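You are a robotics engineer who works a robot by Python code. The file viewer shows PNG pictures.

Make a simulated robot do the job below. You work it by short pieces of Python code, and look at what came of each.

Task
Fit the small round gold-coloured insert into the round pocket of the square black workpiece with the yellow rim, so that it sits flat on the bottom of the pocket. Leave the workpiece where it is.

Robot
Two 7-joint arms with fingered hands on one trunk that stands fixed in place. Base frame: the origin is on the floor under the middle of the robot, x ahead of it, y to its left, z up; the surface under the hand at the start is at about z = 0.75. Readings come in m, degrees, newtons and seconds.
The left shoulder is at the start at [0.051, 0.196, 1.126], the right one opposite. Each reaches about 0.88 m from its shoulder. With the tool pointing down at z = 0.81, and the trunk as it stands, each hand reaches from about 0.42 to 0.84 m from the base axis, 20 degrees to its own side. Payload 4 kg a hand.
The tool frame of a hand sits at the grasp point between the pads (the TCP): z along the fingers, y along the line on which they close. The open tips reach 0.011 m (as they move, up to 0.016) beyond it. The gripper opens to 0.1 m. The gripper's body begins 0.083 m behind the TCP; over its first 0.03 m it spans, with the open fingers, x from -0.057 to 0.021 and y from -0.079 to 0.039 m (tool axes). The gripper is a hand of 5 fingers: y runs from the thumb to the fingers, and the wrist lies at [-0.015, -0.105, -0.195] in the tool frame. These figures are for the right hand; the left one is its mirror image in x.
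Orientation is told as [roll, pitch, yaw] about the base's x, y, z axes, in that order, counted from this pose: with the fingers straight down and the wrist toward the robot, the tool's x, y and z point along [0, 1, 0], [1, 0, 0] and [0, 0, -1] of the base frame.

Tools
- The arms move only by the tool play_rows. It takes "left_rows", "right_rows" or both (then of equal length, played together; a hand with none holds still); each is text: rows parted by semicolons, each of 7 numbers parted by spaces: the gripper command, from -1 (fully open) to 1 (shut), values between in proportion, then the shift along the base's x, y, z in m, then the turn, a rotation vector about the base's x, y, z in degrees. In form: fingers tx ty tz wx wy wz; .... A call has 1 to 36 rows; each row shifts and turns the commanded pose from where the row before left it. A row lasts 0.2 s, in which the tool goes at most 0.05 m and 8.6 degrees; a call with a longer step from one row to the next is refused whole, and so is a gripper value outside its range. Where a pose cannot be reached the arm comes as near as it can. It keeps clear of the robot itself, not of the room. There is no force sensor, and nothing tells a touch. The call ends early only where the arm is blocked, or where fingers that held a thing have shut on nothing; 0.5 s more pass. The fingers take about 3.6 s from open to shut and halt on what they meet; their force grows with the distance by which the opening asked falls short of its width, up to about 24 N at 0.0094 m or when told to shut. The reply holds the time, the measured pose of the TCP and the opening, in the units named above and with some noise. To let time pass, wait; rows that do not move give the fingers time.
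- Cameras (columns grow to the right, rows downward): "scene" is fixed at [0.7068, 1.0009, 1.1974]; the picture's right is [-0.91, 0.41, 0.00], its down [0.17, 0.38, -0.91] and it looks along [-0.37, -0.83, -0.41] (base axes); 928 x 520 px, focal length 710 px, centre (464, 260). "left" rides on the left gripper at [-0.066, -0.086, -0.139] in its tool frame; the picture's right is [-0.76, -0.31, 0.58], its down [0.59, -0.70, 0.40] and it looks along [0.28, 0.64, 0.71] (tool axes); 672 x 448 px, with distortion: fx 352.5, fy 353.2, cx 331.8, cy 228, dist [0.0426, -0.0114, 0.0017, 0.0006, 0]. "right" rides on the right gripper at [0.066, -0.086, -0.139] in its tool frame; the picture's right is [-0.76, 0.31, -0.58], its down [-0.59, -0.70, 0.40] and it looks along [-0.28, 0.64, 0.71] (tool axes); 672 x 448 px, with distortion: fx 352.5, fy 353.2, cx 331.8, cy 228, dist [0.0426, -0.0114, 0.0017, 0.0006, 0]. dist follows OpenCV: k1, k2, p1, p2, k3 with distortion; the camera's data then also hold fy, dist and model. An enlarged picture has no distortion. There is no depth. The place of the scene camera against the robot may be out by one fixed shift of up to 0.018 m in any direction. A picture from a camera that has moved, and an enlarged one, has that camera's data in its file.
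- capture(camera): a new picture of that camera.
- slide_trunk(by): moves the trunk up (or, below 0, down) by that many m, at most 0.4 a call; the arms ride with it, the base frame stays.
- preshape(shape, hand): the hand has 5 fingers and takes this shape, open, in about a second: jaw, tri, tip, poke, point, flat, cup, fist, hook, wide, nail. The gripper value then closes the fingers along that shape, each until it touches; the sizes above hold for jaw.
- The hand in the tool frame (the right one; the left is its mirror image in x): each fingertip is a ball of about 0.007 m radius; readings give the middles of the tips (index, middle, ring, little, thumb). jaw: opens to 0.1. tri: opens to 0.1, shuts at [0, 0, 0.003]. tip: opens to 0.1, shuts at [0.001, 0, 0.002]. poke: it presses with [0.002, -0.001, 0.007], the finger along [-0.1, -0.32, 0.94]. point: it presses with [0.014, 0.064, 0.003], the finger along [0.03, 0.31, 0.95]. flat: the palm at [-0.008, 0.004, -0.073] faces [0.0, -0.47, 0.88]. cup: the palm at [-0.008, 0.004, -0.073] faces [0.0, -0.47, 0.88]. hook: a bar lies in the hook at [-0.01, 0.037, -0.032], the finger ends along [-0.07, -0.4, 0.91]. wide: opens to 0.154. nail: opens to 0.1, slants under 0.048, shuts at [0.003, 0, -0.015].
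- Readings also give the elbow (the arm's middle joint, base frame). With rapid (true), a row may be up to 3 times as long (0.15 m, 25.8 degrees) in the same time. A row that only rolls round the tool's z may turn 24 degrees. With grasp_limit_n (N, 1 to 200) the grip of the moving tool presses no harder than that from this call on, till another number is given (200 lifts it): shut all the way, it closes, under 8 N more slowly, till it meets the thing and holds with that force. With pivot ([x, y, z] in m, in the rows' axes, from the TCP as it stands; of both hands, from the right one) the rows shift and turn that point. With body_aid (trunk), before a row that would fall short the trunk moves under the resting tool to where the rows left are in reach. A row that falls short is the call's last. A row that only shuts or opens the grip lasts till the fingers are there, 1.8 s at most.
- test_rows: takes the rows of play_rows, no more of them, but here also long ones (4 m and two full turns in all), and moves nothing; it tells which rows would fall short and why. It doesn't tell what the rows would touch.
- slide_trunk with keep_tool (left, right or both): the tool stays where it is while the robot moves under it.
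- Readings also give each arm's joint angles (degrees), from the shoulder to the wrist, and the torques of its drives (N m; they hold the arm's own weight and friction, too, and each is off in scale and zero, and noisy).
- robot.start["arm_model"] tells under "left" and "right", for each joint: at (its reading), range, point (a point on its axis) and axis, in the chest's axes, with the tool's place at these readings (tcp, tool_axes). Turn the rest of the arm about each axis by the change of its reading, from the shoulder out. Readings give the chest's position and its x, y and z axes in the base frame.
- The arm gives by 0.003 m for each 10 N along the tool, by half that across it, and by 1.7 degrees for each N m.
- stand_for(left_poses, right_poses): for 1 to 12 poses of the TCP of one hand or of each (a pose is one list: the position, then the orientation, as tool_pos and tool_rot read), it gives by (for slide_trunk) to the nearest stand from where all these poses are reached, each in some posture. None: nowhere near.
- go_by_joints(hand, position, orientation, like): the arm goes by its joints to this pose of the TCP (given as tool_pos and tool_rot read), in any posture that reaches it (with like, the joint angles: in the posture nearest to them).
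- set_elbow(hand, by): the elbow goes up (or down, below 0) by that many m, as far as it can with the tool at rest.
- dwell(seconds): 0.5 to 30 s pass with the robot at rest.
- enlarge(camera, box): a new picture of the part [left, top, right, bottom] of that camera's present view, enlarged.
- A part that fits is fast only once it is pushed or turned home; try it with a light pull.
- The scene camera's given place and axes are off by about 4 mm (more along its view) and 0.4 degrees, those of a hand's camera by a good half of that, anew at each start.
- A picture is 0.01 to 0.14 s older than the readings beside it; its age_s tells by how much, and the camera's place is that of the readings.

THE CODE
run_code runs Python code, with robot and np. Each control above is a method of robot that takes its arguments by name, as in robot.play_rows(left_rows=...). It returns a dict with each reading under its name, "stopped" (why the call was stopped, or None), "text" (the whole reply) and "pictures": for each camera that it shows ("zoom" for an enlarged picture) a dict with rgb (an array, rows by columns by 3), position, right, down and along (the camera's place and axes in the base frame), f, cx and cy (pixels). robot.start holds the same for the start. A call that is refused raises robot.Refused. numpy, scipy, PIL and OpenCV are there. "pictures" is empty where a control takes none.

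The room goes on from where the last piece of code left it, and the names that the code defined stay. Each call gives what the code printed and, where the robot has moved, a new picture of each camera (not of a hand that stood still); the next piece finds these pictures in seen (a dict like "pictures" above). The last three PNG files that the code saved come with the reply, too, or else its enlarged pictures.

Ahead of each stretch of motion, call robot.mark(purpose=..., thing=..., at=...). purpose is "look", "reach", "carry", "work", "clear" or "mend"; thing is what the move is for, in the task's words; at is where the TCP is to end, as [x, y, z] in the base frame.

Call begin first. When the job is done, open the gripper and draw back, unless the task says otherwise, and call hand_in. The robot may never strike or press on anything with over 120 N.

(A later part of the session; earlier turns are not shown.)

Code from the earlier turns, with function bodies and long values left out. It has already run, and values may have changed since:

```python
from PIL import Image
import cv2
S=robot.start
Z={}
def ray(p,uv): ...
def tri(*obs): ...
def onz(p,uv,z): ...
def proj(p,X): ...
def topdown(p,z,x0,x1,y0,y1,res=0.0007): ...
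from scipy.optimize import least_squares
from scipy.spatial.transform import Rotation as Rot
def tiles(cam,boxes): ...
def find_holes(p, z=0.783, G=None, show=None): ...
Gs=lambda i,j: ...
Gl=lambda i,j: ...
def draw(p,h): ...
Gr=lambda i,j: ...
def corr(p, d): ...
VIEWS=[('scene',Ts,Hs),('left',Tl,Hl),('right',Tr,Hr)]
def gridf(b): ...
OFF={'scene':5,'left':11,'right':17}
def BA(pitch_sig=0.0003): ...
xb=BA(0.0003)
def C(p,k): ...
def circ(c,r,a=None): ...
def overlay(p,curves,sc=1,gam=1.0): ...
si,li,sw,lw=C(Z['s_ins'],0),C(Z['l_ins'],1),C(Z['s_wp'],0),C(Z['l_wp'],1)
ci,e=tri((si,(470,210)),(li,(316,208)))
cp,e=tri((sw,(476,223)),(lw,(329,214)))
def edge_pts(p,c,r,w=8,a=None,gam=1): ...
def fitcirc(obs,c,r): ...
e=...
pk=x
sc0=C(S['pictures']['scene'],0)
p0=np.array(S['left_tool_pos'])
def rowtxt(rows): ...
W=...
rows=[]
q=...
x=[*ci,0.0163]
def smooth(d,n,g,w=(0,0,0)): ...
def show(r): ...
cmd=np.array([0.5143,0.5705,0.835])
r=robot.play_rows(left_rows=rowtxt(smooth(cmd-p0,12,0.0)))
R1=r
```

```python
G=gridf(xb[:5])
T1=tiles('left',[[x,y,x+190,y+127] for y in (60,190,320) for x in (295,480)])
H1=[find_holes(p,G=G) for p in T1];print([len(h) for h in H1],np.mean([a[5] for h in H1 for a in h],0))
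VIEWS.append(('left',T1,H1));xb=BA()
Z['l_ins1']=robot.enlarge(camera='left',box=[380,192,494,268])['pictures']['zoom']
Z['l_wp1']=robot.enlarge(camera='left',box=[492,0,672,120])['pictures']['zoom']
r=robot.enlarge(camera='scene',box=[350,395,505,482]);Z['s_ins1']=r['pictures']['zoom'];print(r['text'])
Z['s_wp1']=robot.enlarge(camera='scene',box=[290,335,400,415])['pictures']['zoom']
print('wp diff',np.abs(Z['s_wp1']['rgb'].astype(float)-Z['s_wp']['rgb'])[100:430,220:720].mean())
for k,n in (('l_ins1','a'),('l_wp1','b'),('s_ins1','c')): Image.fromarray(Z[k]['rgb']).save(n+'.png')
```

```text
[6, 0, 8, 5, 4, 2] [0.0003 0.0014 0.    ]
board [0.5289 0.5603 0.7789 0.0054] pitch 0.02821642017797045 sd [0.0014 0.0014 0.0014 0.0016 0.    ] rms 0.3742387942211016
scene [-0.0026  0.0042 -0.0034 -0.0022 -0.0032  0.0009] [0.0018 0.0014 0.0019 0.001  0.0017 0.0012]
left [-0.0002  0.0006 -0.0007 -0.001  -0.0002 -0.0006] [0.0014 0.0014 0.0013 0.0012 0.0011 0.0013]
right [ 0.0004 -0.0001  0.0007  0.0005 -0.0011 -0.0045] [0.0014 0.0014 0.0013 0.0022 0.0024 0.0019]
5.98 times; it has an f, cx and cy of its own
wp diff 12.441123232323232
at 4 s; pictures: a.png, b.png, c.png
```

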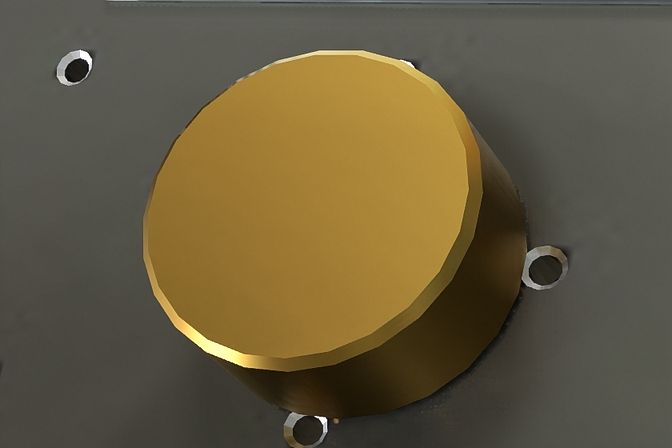

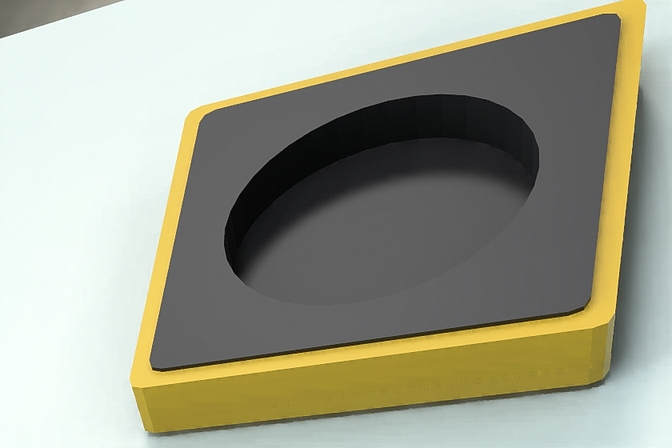

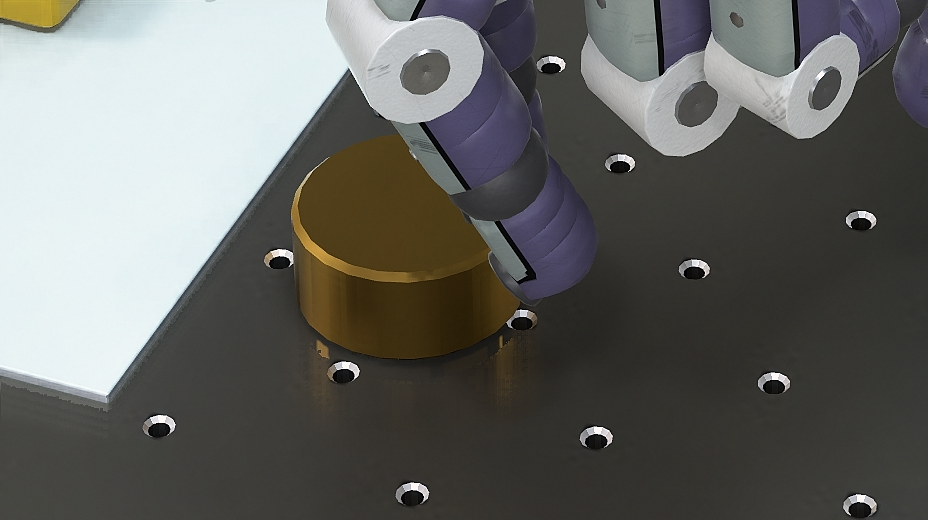

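```python
xb=BA(0.00002)
li1,si1,lw1,sw1=C(Z['l_ins1'],3),C(Z['s_ins1'],0),C(Z['l_wp1'],3),C(Z['s_wp1'],0)
x=[*tri((sw1,(476,223)),(lw1,(382,199)))[0],0.0185]
for w in (14,6,3):
    x,e=fitcirc([(p,edge_pts(p,x[:3],x[3],w)[0]) for p in (sw1,lw1)],x[:3],x[3])
print('pocket now',x,e);pk=x
for w in (6,3):
    x,e=fitcirc([(p,edge_pts(p,x[:3],x[3],w)[0]) for p in (C(Z['s_wp'],0),C(Z['l_wp'],1))],x[:3],x[3])
print('pocket at start',x,e)
# insert: inner edge of the chamfer
El=[(150,215),(158,282),(182,319),(247,354),(285,358),(330,351),(382,326),(440,263),(468,190),(457,128),(408,70),(335,55),(262,72)]
Es=[(298,207),(309,239),(352,265),(410,272),(466,259),(330,157),(385,136)]
x,e=fitcirc([(li1,El),(si1,Es)],[0.54,0.52,0.794],0.0163);print('insert',x,e);ins=x
print('moved by',ins[:3]-tri((C(Z['s_ins'],0),(470,210)),(C(Z['l_ins'],1),(316,208)))[0])
R0=np.array([[0,1,0],[1,0,0],[0,0,-1.]]).T
def toolR(r): return Rot.from_euler('xyz',r['left_tool_rot'],degrees=True).as_matrix()@R0
def tips(r): return np.array(r['left_tool_pos'])+np.array(r['left_fingertips'])@toolR(r).T
def ball(p,c,rad=0.007):
    d=c-p['position'];d/=np.linalg.norm(d);a=np.cross(d,[0,0,1]);a/=np.linalg.norm(a);b=np.cross(d,a)
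    t=np.linspace(0,2*np.pi,50)[:,None];return c+rad*(np.cos(t)*a+np.sin(t)*b)
a=C(robot.enlarge(camera='left',box=[220,210,480,390])['pictures']['zoom'],3)
b=C(robot.enlarge(camera='scene',box=[385,370,540,457])['pictures']['zoom'],0)
Image.fromarray(overlay(a,[ball(a,t) for t in tips(R1)],2,0.6)).save('a.png')
Image.fromarray(overlay(b,[ball(b,t) for t in tips(R1)],1,0.6)).save('b.png')
Image.fromarray(overlay(li1,[circ(ins[:3],ins[3]),circ(ins[:3]-[0,0,0.001],ins[3]+0.001),circ([*ins[:2],xb[2]+0.001],ins[3]+0.001)],1,0.6)).save('c.png')
```

```text
board [0.5293 0.5607 0.7782 0.0054] pitch 0.02827461719895018 sd [0.0014 0.0014 0.0013 0.0016 0.    ] rms 0.37499256782445906
scene [-0.0027  0.0047 -0.0049 -0.0022 -0.0032  0.0009] [0.0018 0.0013 0.0015 0.001  0.0017 0.0012]
left [-0.0003  0.0009 -0.0006 -0.0011 -0.0003 -0.0006] [0.0013 0.0014 0.0013 0.0012 0.001  0.0013]
right [ 0.0007  0.      0.0007  0.0005 -0.0009 -0.0046] [0.0013 0.0014 0.0013 0.0022 0.0023 0.0019]
pocket now [0.574  0.3984 0.7934 0.0186] 0.03702787269242204
pocket at start [0.574  0.3985 0.7935 0.0186] 0.05437193869182663
insert [0.5417 0.5187 0.794  0.0164] 0.048415299515545615
moved by [ 0.0267 -0.0546  0.0003]
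at 4 s; pictures: a.png, b.png, c.png
```

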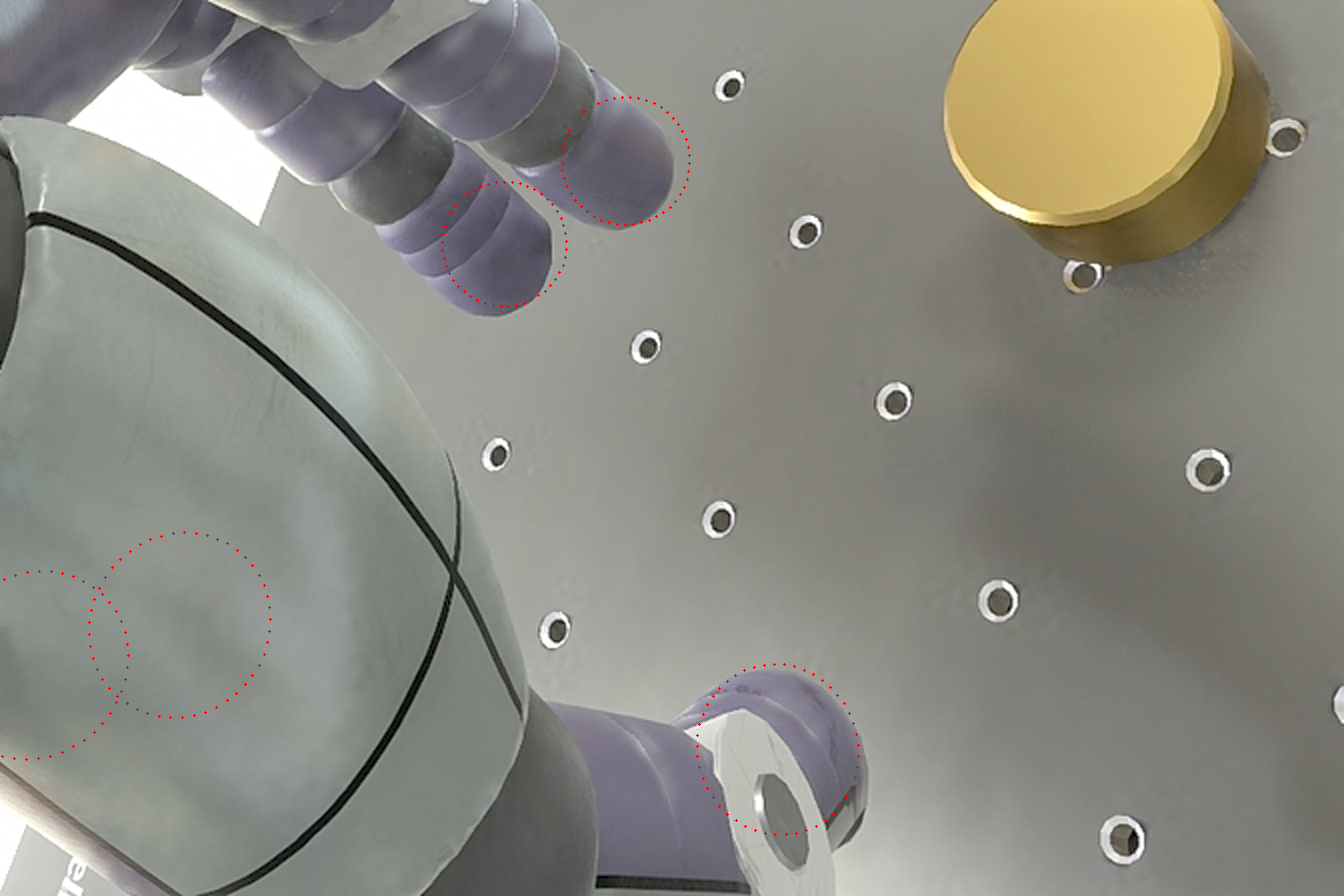

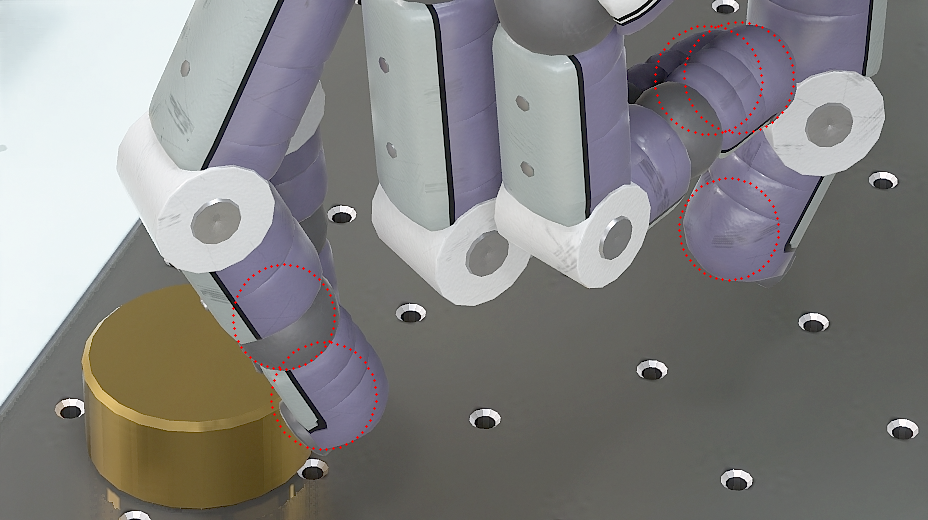

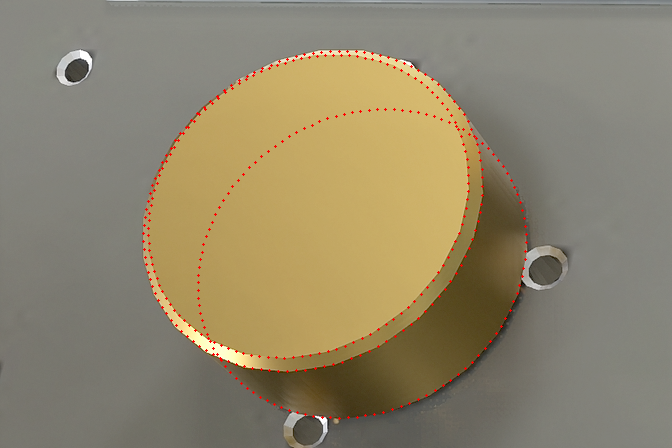

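```python
robot.mark(purpose='reach',thing='gold-coloured insert',at=[0.542,0.5187,0.7935])
tg=np.array([0.5425,0.5185,0.814])
r=robot.play_rows(left_rows=rowtxt(smooth(tg-cmd,6,0.0)));cmd=tg;show(r);R2=r
def addview(boxes=None):
    global xb
    G=gridf(xb[:5])
    T=tiles('left',boxes or [[x,y,x+190,y+127] for y in (60,190,320) for x in (295,480)])
    H=[find_holes(p,G=G) for p in T];print([len(h) for h in H])
    VIEWS.append(('left',T,H));xb=BA(0.00002);return len(VIEWS)-1
k2=addview()
a=C(robot.enlarge(camera='left',box=[220,210,480,390])['pictures']['zoom'],k2)
b=C(robot.enlarge(camera='scene',box=[345,380,500,467])['pictures']['zoom'],0)
ic=lambda c:[circ(c,0.0164),circ(np.array(c)-[0,0,0.015],0.0174)]
Image.fromarray(overlay(a,[ball(a,t) for t in tips(r)[[0,1,4]]]+ic(ins[:3]),2,0.6)).save('a.png')
Image.fromarray(overlay(b,[ball(b,t) for t in tips(r)[[0,1,4]]]+ic(ins[:3]),1,0.6)).save('b.png')
```

```text
{'stopped': None, 'time': 5.8, 'left_tool_pos': [0.543, 0.5191, 0.8126], 'left_tool_rot': [0.1, 0.0, -0.1], 'left_finger_gap': 0.0507, 'left_shape': 'tri', 'left_fingertips': [[-0.009, 0.0311, 0.0042], [0.0086, 0.0323, 0.0045], [0.0237, -0.0166, -0.0418], [0.0331, -0.0161, -0.0482], [-0.0002, -0.033, 0.0028]], 'left_joint angles': [20.9, 60.7, -3.5, 85.5, 62.0, -62.8, -2.7], 'left_joint torques': [8.97, 15.13, 6.34, 3.68, -0.06, 0.58, 0.05], 'left_elbow': [0.1224, 0.4954, 0.9732], "left joints allow a turn about the tool's z of": [80.0, -160.0], 'chest position': [0.032, 0.0008, 1.1276]}
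[5, 0, 2, 0, 1, 3]
board [0.5301 0.5601 0.7781 0.0026] pitch 0.02828406755105081 sd [0.0014 0.0014 0.0013 0.0015 0.    ] rms 0.3755617113797765
scene [-0.005   0.0046 -0.0048 -0.0022 -0.0007  0.002 ] [0.0017 0.0013 0.0015 0.001  0.0016 0.0011]
left [-0.0006  0.001  -0.0003  0.      0.0008  0.0015] [0.0013 0.0014 0.0013 0.0011 0.001  0.0012]
right [ 0.0009  0.0004  0.0006 -0.0011 -0.0002 -0.003 ] [0.0013 0.0014 0.0013 0.0022 0.0023 0.0018]
at 6 s; pictures: scene, left, a.png, b.png
```

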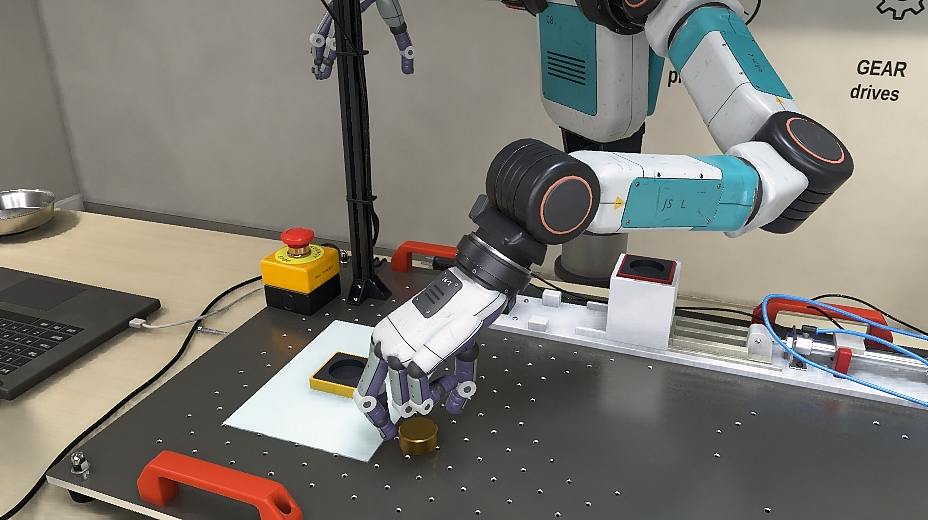

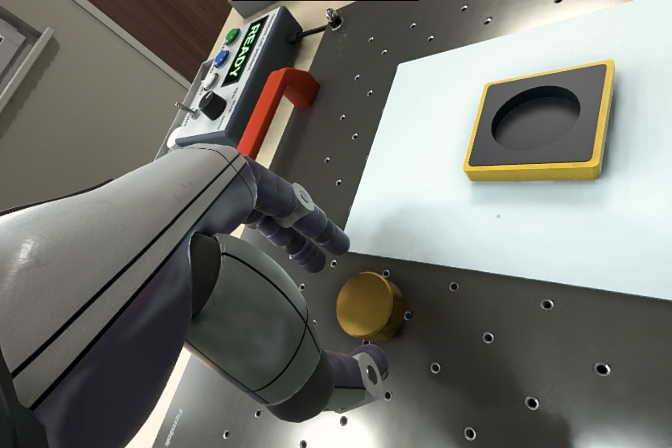

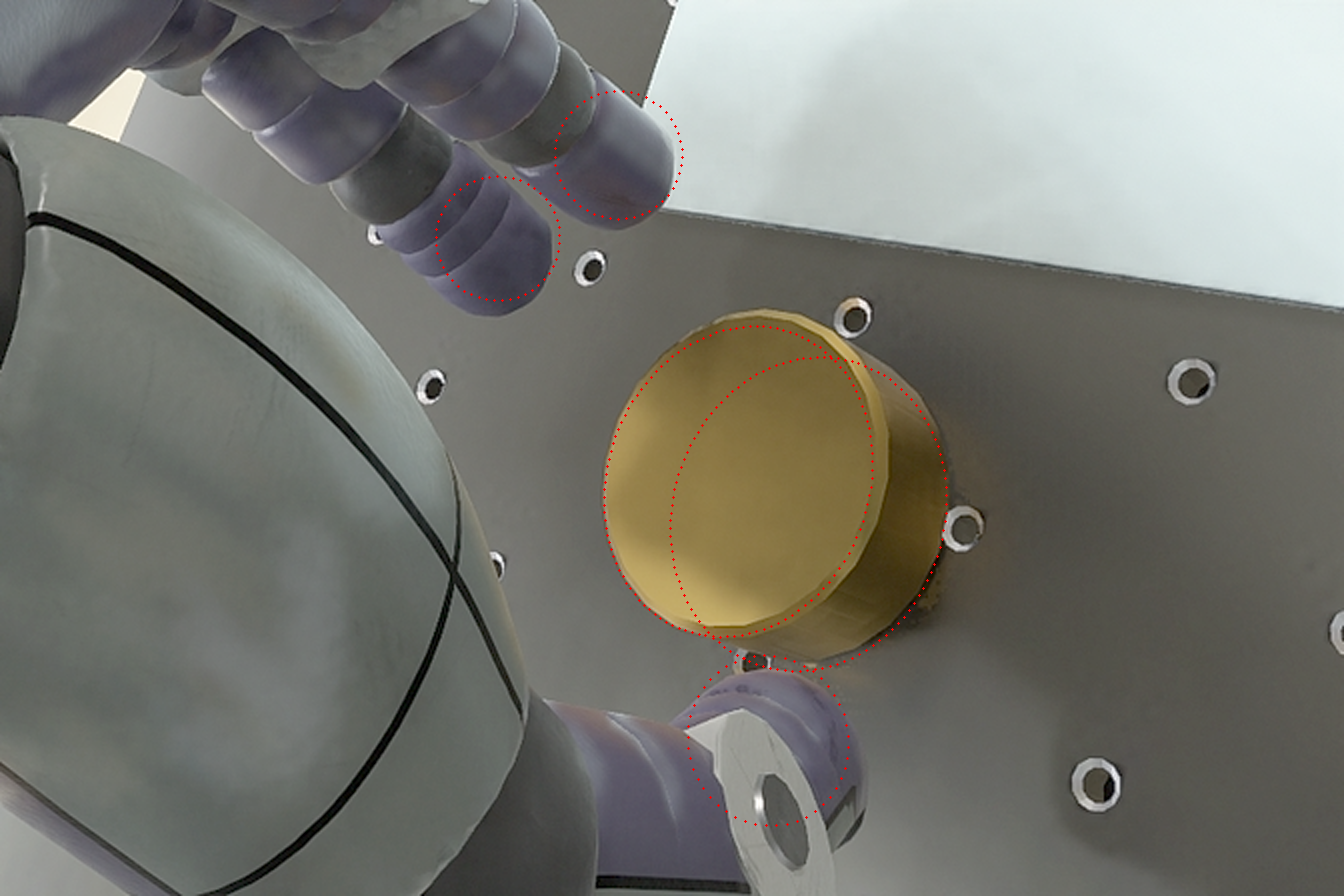

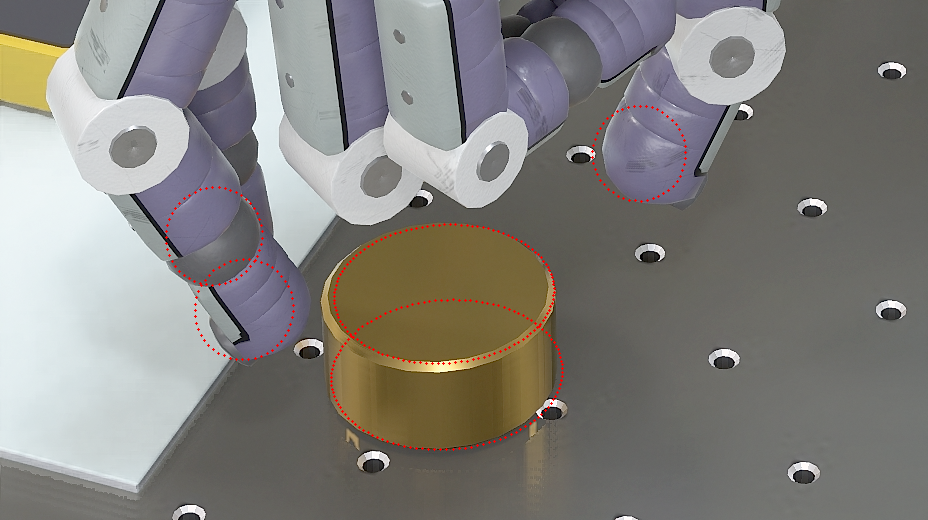

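```python
d=np.array([-0.0007,-0.0004,-0.0192])
r=robot.play_rows(left_rows=rowtxt(smooth(d,4,0.0)));cmd=cmd+d;show(r)
if abs(r['left_tool_pos'][2]-0.7935)<0.0013 and r['stopped'] is None:
    r=robot.play_rows(left_rows='1 0 0 0 0 0 0',grasp_limit_n=10);show(r)
R3=r
a=C(robot.enlarge(camera='left',box=[220,210,480,390])['pictures']['zoom'],k2)
b=C(robot.enlarge(camera='scene',box=[345,380,500,467])['pictures']['zoom'],0)
Z['l_grip'],Z['s_grip']=a,b
Image.fromarray(overlay(a,[],2,0.6)).save('a.png')
Image.fromarray(overlay(b,[],1,0.6)).save('b.png')
```

```text
{'stopped': None, 'time': 6.9, 'left_tool_pos': [0.5417, 0.5188, 0.7954], 'left_tool_rot': [0.1, -0.1, 0.0], 'left_finger_gap': 0.0507, 'left_shape': 'tri', 'left_fingertips': [[-0.009, 0.0311, 0.0042], [0.0086, 0.0323, 0.0045], [0.0237, -0.0166, -0.0418], [0.0331, -0.0161, -0.0482], [-0.0002, -0.033, 0.0028]], 'left_joint angles': [19.3, 59.8, -3.4, 84.7, 61.5, -60.8, -3.3], 'left_joint torques': [9.25, 14.35, 6.77, 3.67, 0.07, 0.78, -0.01], 'left_elbow': [0.1207, 0.4946, 0.9647], "left joints allow a turn about the tool's z of": [80.0, -160.0], 'chest position': [0.0324, 0.0008, 1.1277]}
at 7 s; pictures: scene, left, a.png, b.png
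```

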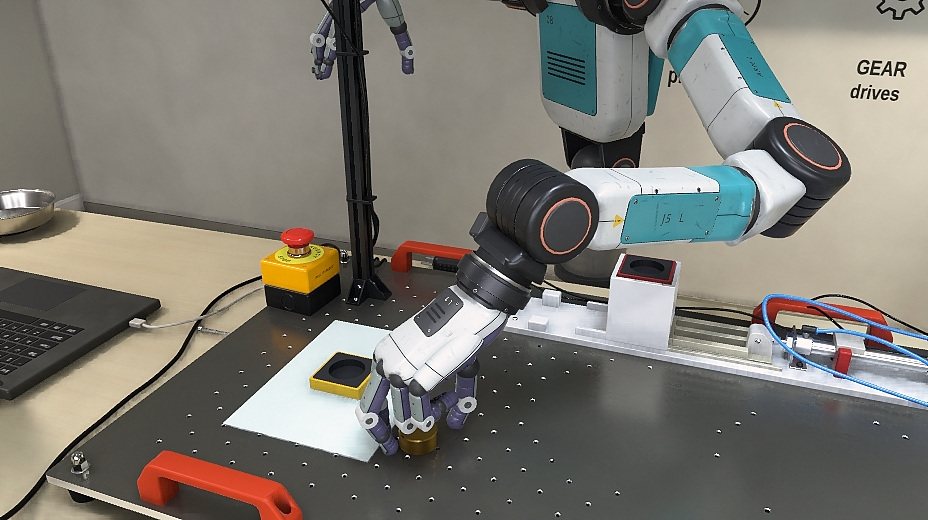

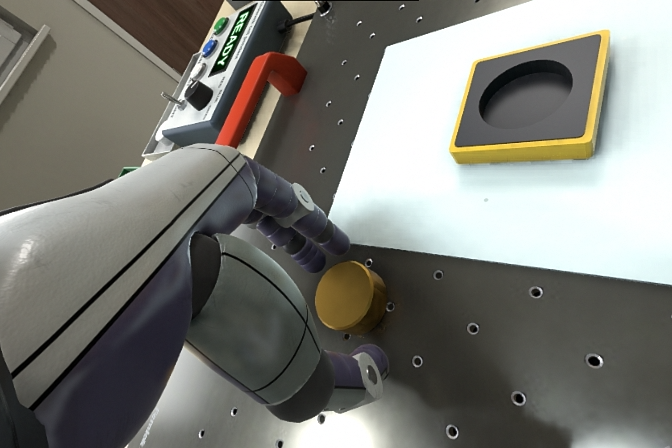

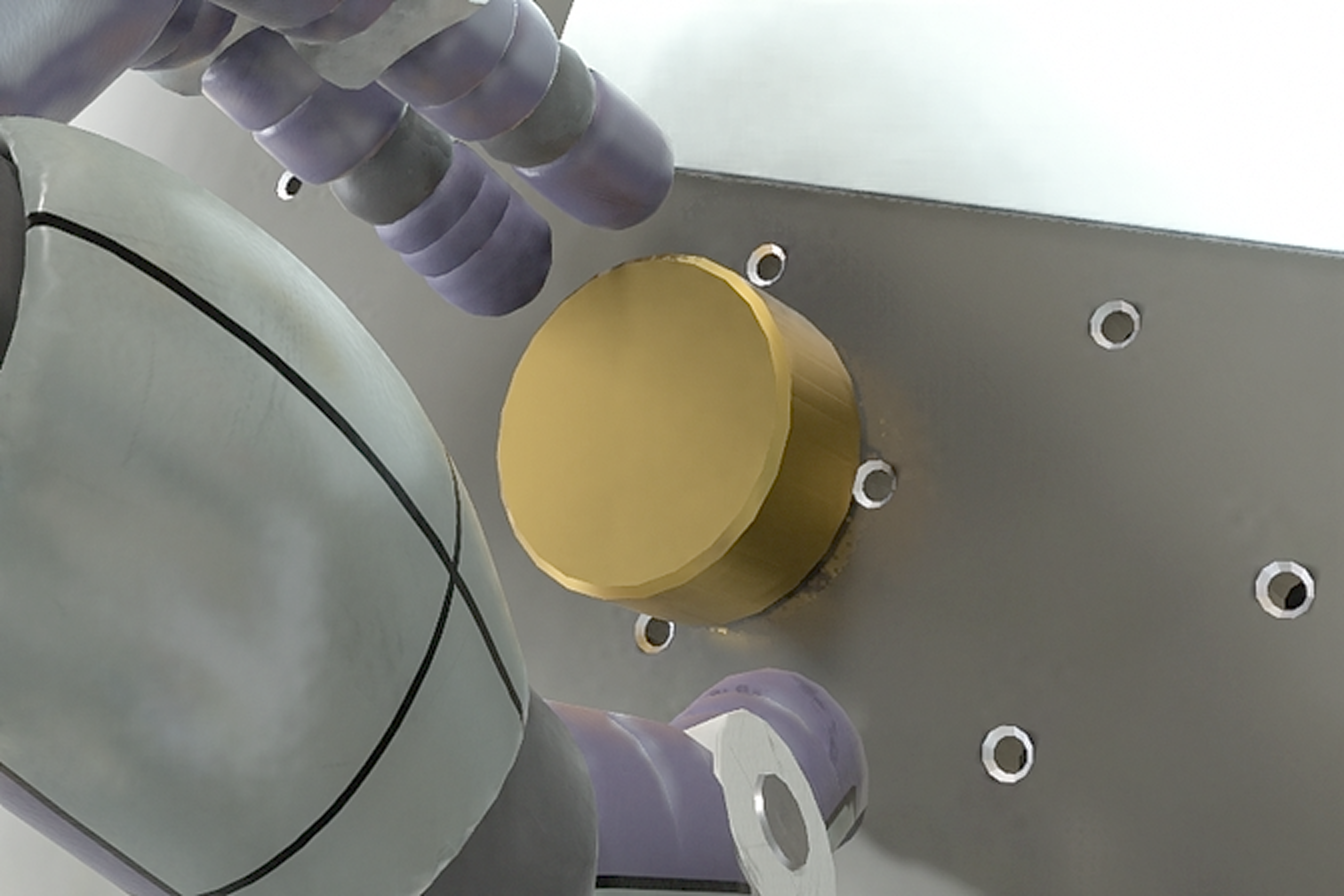

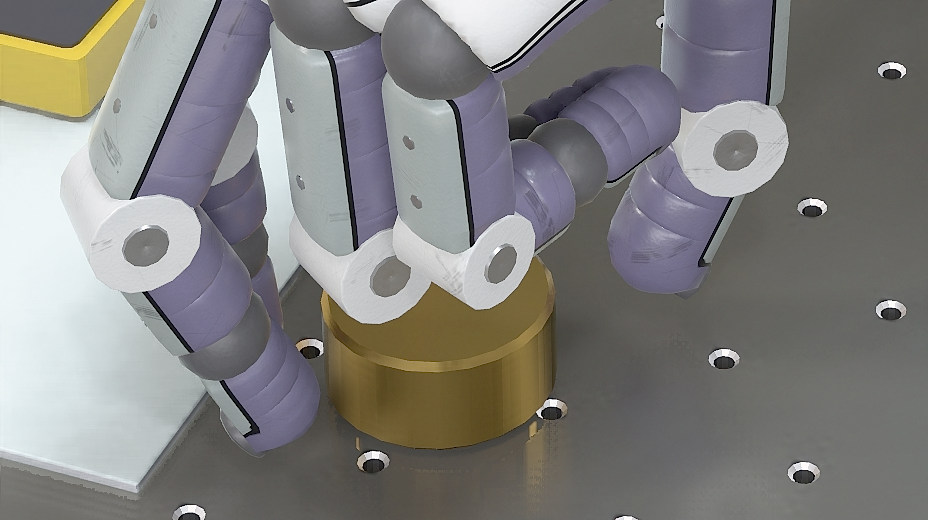

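```python
k3=addview();print(xb[23:].reshape(-1,6))
d=np.array([0.0002,-0.0002,-0.002])
r=robot.play_rows(left_rows=rowtxt([[0.12,*d,0,0,0],[1,0,0,0,0,0,0]]),grasp_limit_n=10);cmd=cmd+d;show(r)
R3=r
a=C(robot.enlarge(camera='left',box=[220,210,480,390])['pictures']['zoom'],k2)
b=C(robot.enlarge(camera='scene',box=[345,380,500,467])['pictures']['zoom'],0)
Z['l_grip'],Z['s_grip']=a,b
Image.fromarray(overlay(a,[],2,0.6)).save('a.png')
Image.fromarray(overlay(b,[],1,0.6)).save('b.png')
```

```text
[5, 0, 1, 1, 2, 2]
board [0.5298 0.5605 0.7781 0.0042] pitch 0.028286118765456714 sd [0.0014 0.0014 0.0013 0.0014 0.    ] rms 0.37391794870737183
scene [-0.0039  0.0047 -0.0051 -0.0022 -0.0021  0.0014] [0.0017 0.0013 0.0014 0.001  0.0016 0.0011]
left [-0.0004  0.001  -0.0005 -0.0006  0.0001  0.0002] [0.0013 0.0014 0.0013 0.001  0.001  0.0011]
right [ 0.0009  0.0002  0.0007 -0.0001 -0.0005 -0.0039] [0.0013 0.0014 0.0013 0.0022 0.0023 0.0018]
[[-0.      0.     -0.     -0.0001 -0.0001  0.0001]
 [-0.0002 -0.     -0.0001  0.0002 -0.0005  0.0008]
 [ 0.      0.      0.     -0.     -0.0001 -0.0004]
 [ 0.0004 -0.0007  0.0003  0.0004  0.0008 -0.0009]
 [-0.0008  0.0012  0.0002 -0.0017 -0.001   0.0013]
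 [ 0.0006 -0.0004 -0.0005  0.001   0.0007 -0.0011]]
{'stopped': None, 'time': 8.8, 'left_tool_pos': [0.5415, 0.5188, 0.7922], 'left_tool_rot': [0.0, -0.1, 0.0], 'left_finger_gap': 0.0295, 'left_shape': 'tri', 'left_fingertips': [[-0.0085, 0.0188, 0.0038], [0.0099, 0.0203, 0.0033], [0.0231, -0.0175, -0.0457], [0.0319, -0.017, -0.0552], [-0.0006, -0.0234, 0.0022]], 'left_joint angles': [19.2, 59.7, -3.5, 84.6, 61.3, -60.5, -3.3], 'left_joint torques': [8.44, 15.45, 6.5, 4.81, 0.05, 0.59, 0.12], 'left_elbow': [0.1193, 0.4907, 0.9641], "left joints allow a turn about the tool's z of": [80.0, -160.0], 'chest position': [0.0322, 0.0008, 1.1277]}
at 9 s; pictures: scene, left, a.png, b.png
```

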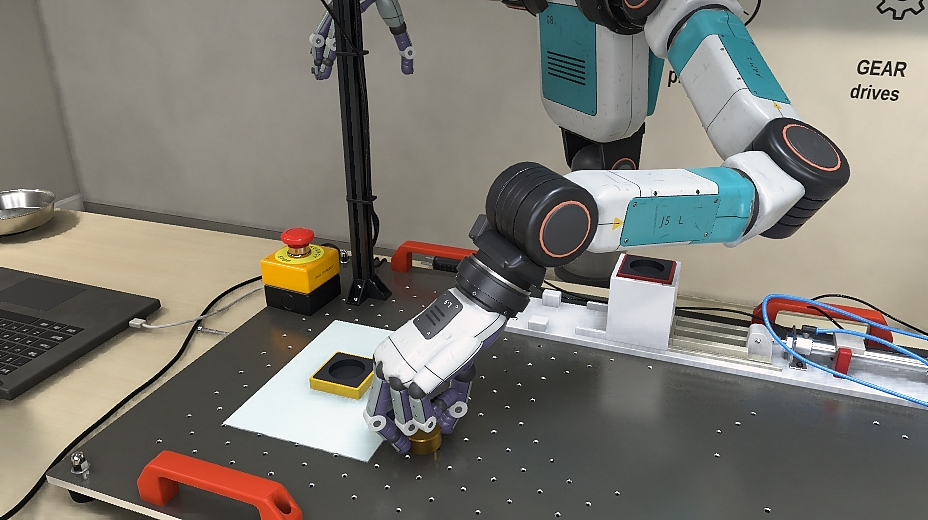

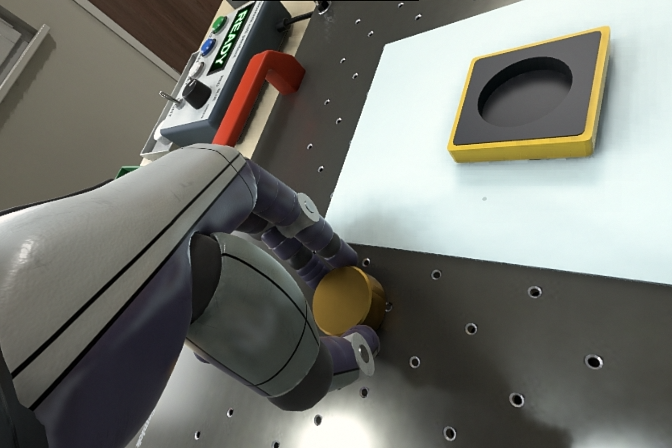

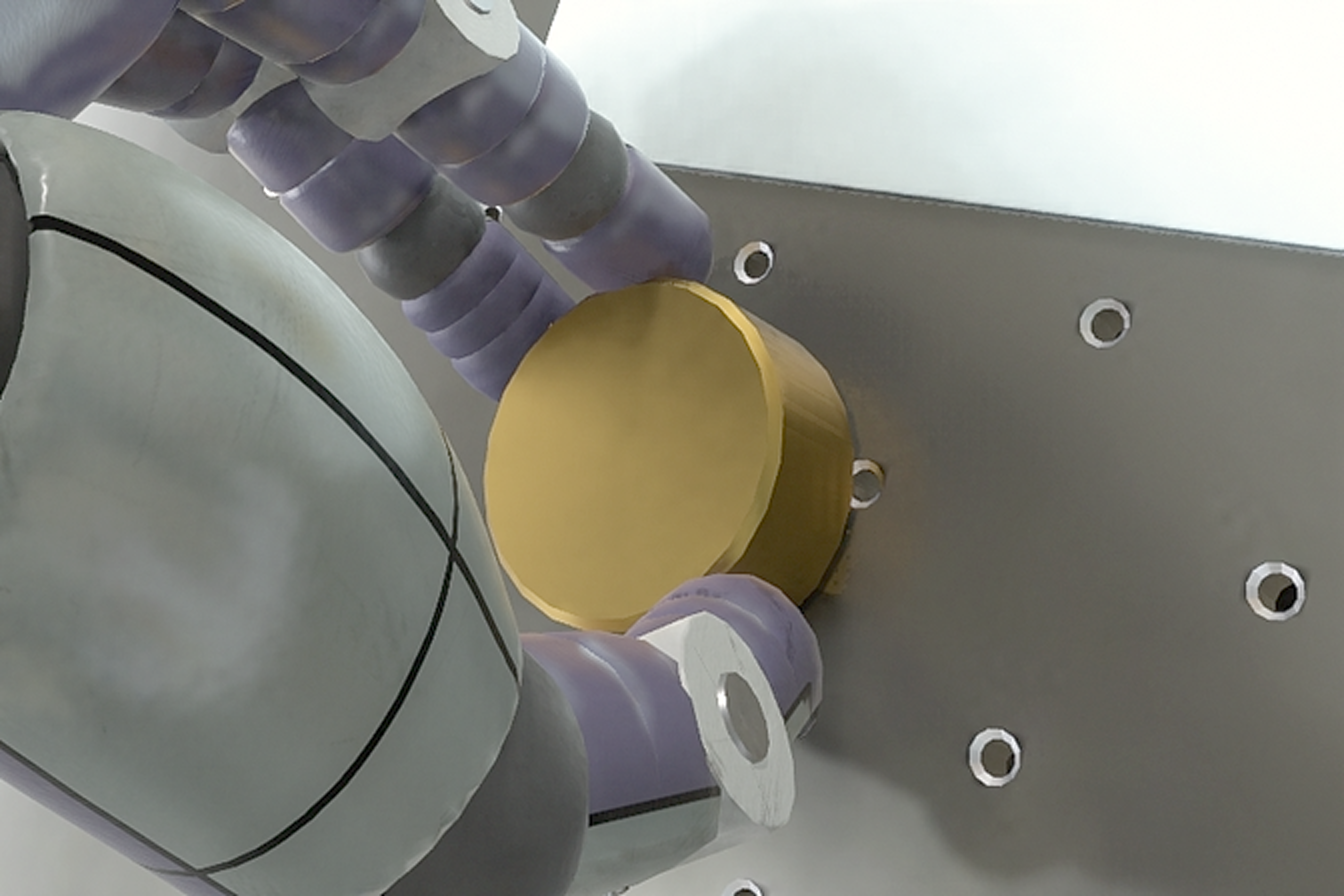

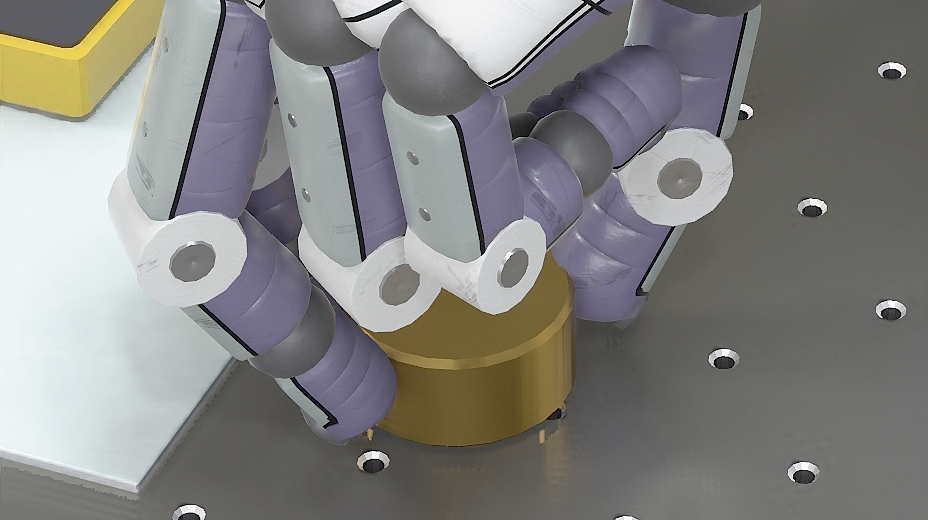

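```python
def BA(pitch_sig=0.00002):
    def f(x):
        G=gridf(x[:5]);r=[]
        for k,(cam,T,H) in enumerate(VIEWS):
            d=x[OFF[cam]:OFF[cam]+6]+x[23+6*k:29+6*k]
            for p,h in zip(T,H):
                if not h: continue
                q=corr(p,d);P=np.array([G(a[0],a[1]) for a in h])
                dist=((P-q['position'])@q['along'])[:,None]
                e=((proj(q,P)-np.array([a[2] for a in h]))*dist/p['f']/0.00006).ravel()
                r.append(np.sign(e)*np.sqrt(2*(np.sqrt(1+e*e)-1)))
        f.n=sum(len(a) for a in r)
        r.append([(x[4]-0.028284)/pitch_sig])
        r+= [x[5:8]/0.008,x[8:11]/0.005,x[11:14]/0.0018,x[14:17]/0.003,x[17:20]/0.0018,x[20:23]/0.003]
        for k in range(len(VIEWS)): r+=[x[23+6*k:26+6*k]/0.0007,x[26+6*k:29+6*k]/0.0012]
        return np.concatenate(r)
    x0=np.zeros(23+6*len(VIEWS));x0[:5]=[0.5298,0.5605,0.778,0.004,0.028284]
    r=least_squares(f,x0,x_scale=1e-3)
    print('board',r.x[:5],'rms',np.sqrt(np.mean(r.fun[:f.n]**2)),'last view',r.x[-6:])
    return r.x
k4=addview()
def pocket(extra=[]):
    x=[0.5742,0.3983,0.7934,0.0186]
    for w in (10,5,3):
        x,e=fitcirc([(p,edge_pts(p,x[:3],x[3],w)[0]) for p in [C(Z['s_wp1'],0),C(Z['l_wp1'],3),C(Z['l_wp'],1)]+extra],x[:3],x[3])
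    return x,e
Z['l_wp4']=robot.enlarge(camera='left',box=[430,20,640,165])['pictures']['zoom']
pk,e=pocket([C(Z['l_wp4'],k4)]);print('pocket',pk,e)
Z['l_g']=robot.enlarge(camera='left',box=[220,210,480,390])['pictures']['zoom'];Z['s_g']=robot.enlarge(camera='scene',box=[345,380,500,467])['pictures']['zoom']
El=(np.array([(487,470),(500,552),(530,594),(600,620),(718,566),(752,498),(767,425),(756,352),(722,303),(670,283),(590,298)])+0.5)/2-0.5
Es=[(388,353),(415,361),(445,364),(490,359),(538,337),(561,312),(566,290)]
ins,e=fitcirc([(C(Z['l_g'],k4),El),(C(Z['s_g'],0),Es)],[0.54,0.52,0.794],0.0163);print('insert',ins,e)
D=np.array([pk[0]-ins[0],pk[1]-ins[1],pk[2]-xb[2]+0.007]);print(D,cmd+D)
assert np.linalg.norm(D-[0.035,-0.1205,0.0223])<0.004
robot.mark(purpose='carry',thing='gold-coloured insert',at=[float(v) for v in cmd+D-[0,0,0.0105]])
n=16;t=np.linspace(0,1,n+1)
ss=lambda u:3*np.clip(u,0,1)**2-2*np.clip(u,0,1)**3
P=np.outer(ss((t-0.1)/0.8),[D[0],D[1],0]);P[:,2]=0.04*ss(t/0.4)+(D[2]-0.04)*ss((t-0.62)/0.38)
r=robot.play_rows(left_rows=rowtxt([[1,*d,0,0,0] for d in np.diff(P,axis=0)]));cmd=cmd+D;show(r);R5=r
Z['l5']=robot.enlarge(camera='left',box=[280,245,460,365])['pictures']['zoom']
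Z['s5']=robot.enlarge(camera='scene',box=[270,320,425,407])['pictures']['zoom']
Image.fromarray(overlay(Z['l5'],[],2,0.6)).save('a.png')
Image.fromarray(overlay(Z['s5'],[],1.5,0.6)).save('b.png')
```

```text
[5, 0, 2, 1, 3, 2]
board [0.5297 0.5604 0.7778 0.003  0.0283] rms 0.6318235526406752 last view [-0.0006 -0.0005 -0.0012  0.001   0.0012  0.0014]
pocket [0.5741 0.398  0.793  0.0186] 0.04293292423789355
insert [0.5397 0.5193 0.7932 0.0166] 0.08111760592036978
[ 0.0344 -0.1213  0.0223] [0.5764 0.3966 0.8151]
{'stopped': None, 'time': 12.4, 'left_tool_pos': [0.5762, 0.3961, 0.8172], 'left_tool_rot': [0.1, -0.1, 0.0], 'left_finger_gap': 0.0287, 'left_shape': 'tri', 'left_fingertips': [[-0.0085, 0.0188, 0.0038], [0.0086, 0.0194, 0.0033], [0.023, -0.019, -0.0548], [0.0318, -0.0169, -0.0627], [-0.0006, -0.0232, 0.0028]], 'left_joint angles': [29.5, 52.2, -13.8, 96.6, 47.2, -70.3, 14.5], 'left_joint torques': [10.57, 10.92, 6.59, 5.5, -0.26, 0.79, 0.09], 'left_elbow': [0.1686, 0.4636, 0.9422], "left joints allow a turn about the tool's z of": [110.0, -80.0], 'chest position': [0.0324, 0.0008, 1.1277]}
at 12 s; pictures: scene, left, a.png, b.png
```

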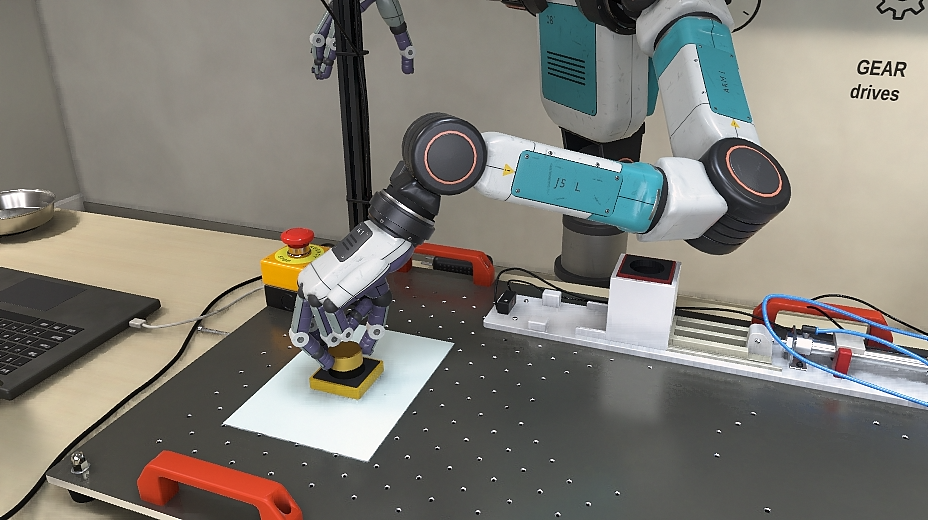

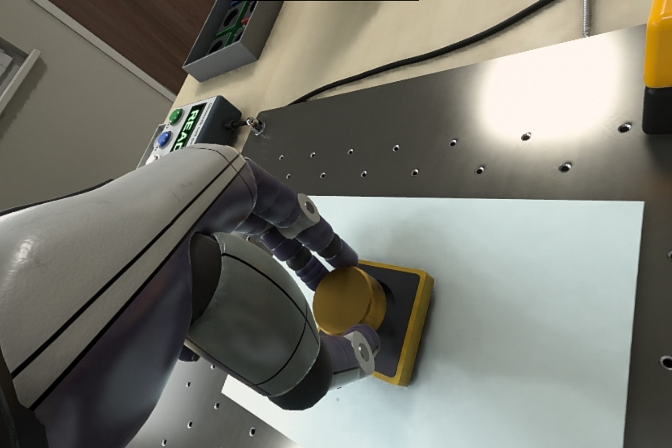

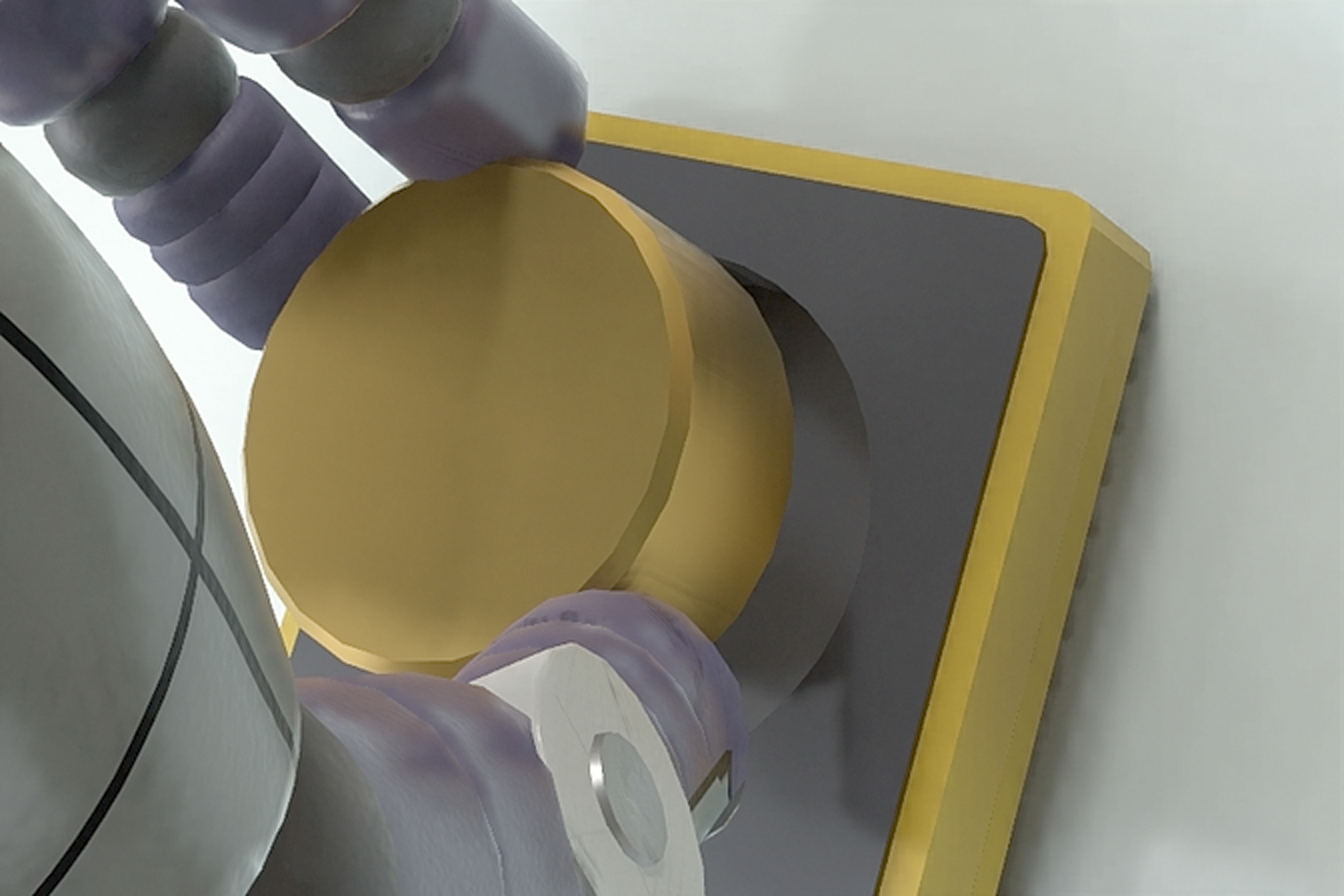

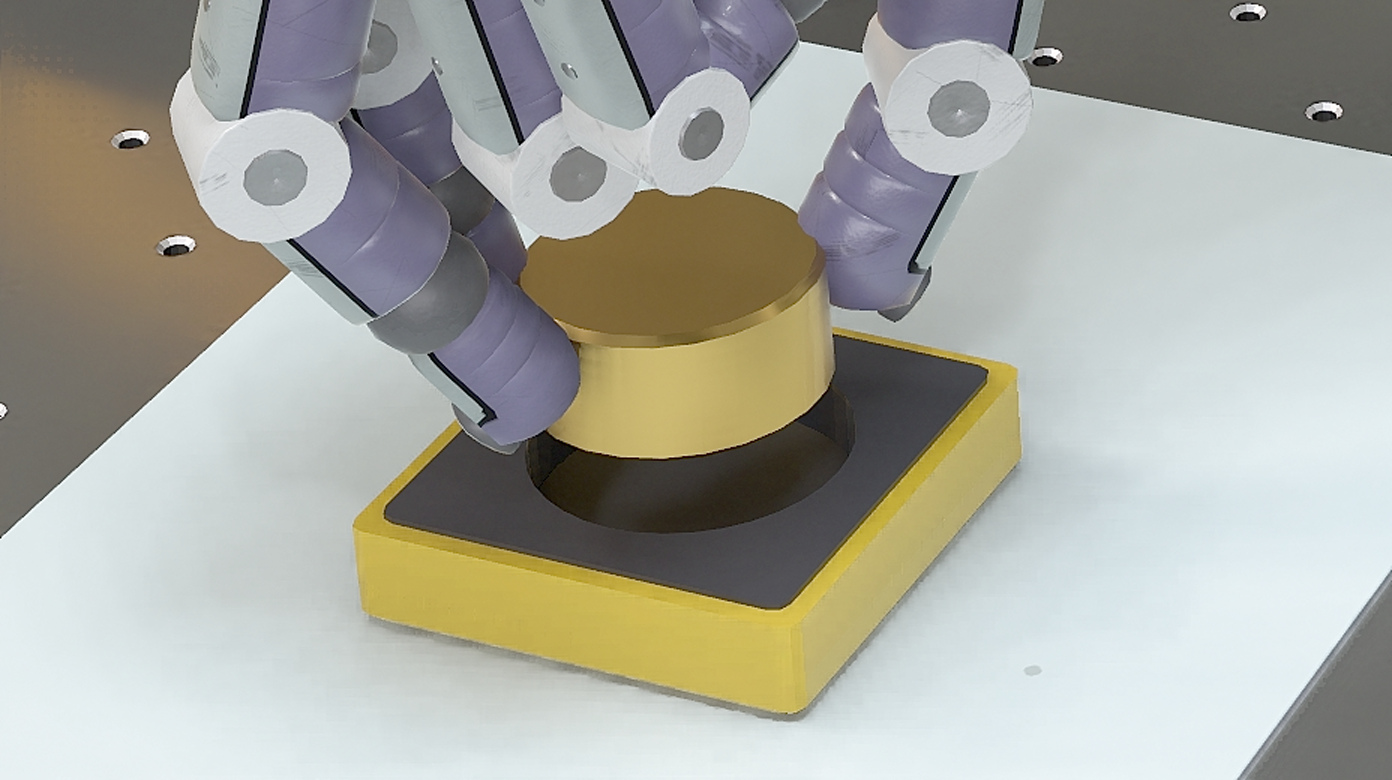

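```python
k5=addview([[270,110,420,210],[390,100,540,200],[500,95,660,202],[230,370,347,448],[560,320,672,395]])
l5,s5=C(Z['l5'],k5),C(Z['s5'],0)
u2=lambda L,s:(np.array(L,float)+0.5)/s-0.5
El=u2([(247,455),(262,555),(300,617),(352,649),(430,662),(582,587),(650,488),(670,400),(666,320),(640,243),(590,190),(530,165),(372,208),(305,275)],2)
Es=u2([(570,323),(600,332),(650,337),(700,332),(745,317),(785,295),(812,265),(818,247),(790,210),(720,187),(522,275)],1.5)
x,e=fitcirc([(l5,El),(s5,Es)],[0.574,0.398,0.816],0.0164);print('insert top',x,e);ins=x
Pl=u2([(745,268),(800,305),(848,370),(868,445),(869,520),(850,603),(805,680),(760,720)],2)
Ps=u2([(526,455),(533,485),(560,508),(605,526),(660,532),(720,527),(780,509),(825,483),(850,450),(855,425)],1.5)
x,e=fitcirc([(l5,Pl),(s5,Ps)],pk[:3],0.0186);print('pocket',x,e,'before',pocket())
pk5=x
print('offset',pk5[:3]-ins[:3])
for p,n,s in((l5,'a',2),(s5,'b',1.5)):
    Image.fromarray(overlay(p,[circ(ins[:3],ins[3]),circ(ins[:3]-[0,0,0.0148],0.0175),circ(pk5[:3],pk5[3])],s,0.6)).save(n+'.png')
```

```text
[8, 2, 0, 1, 0]
board [0.5298 0.5603 0.7777 0.0021 0.0283] rms 0.6263851343586124 last view [-0.0011 -0.0004  0.     -0.0008 -0.0002 -0.0004]
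insert top [0.5746 0.3971 0.8171 0.0165] 0.10575668473156857
pocket [0.574  0.3978 0.7929 0.0185] 0.058245211342736886 before (array([0.574 , 0.3978, 0.7929, 0.0186]), np.float64(0.046331947835400594))
offset [-0.0006  0.0006 -0.0242]
at 12 s; pictures: a.png, b.png
```

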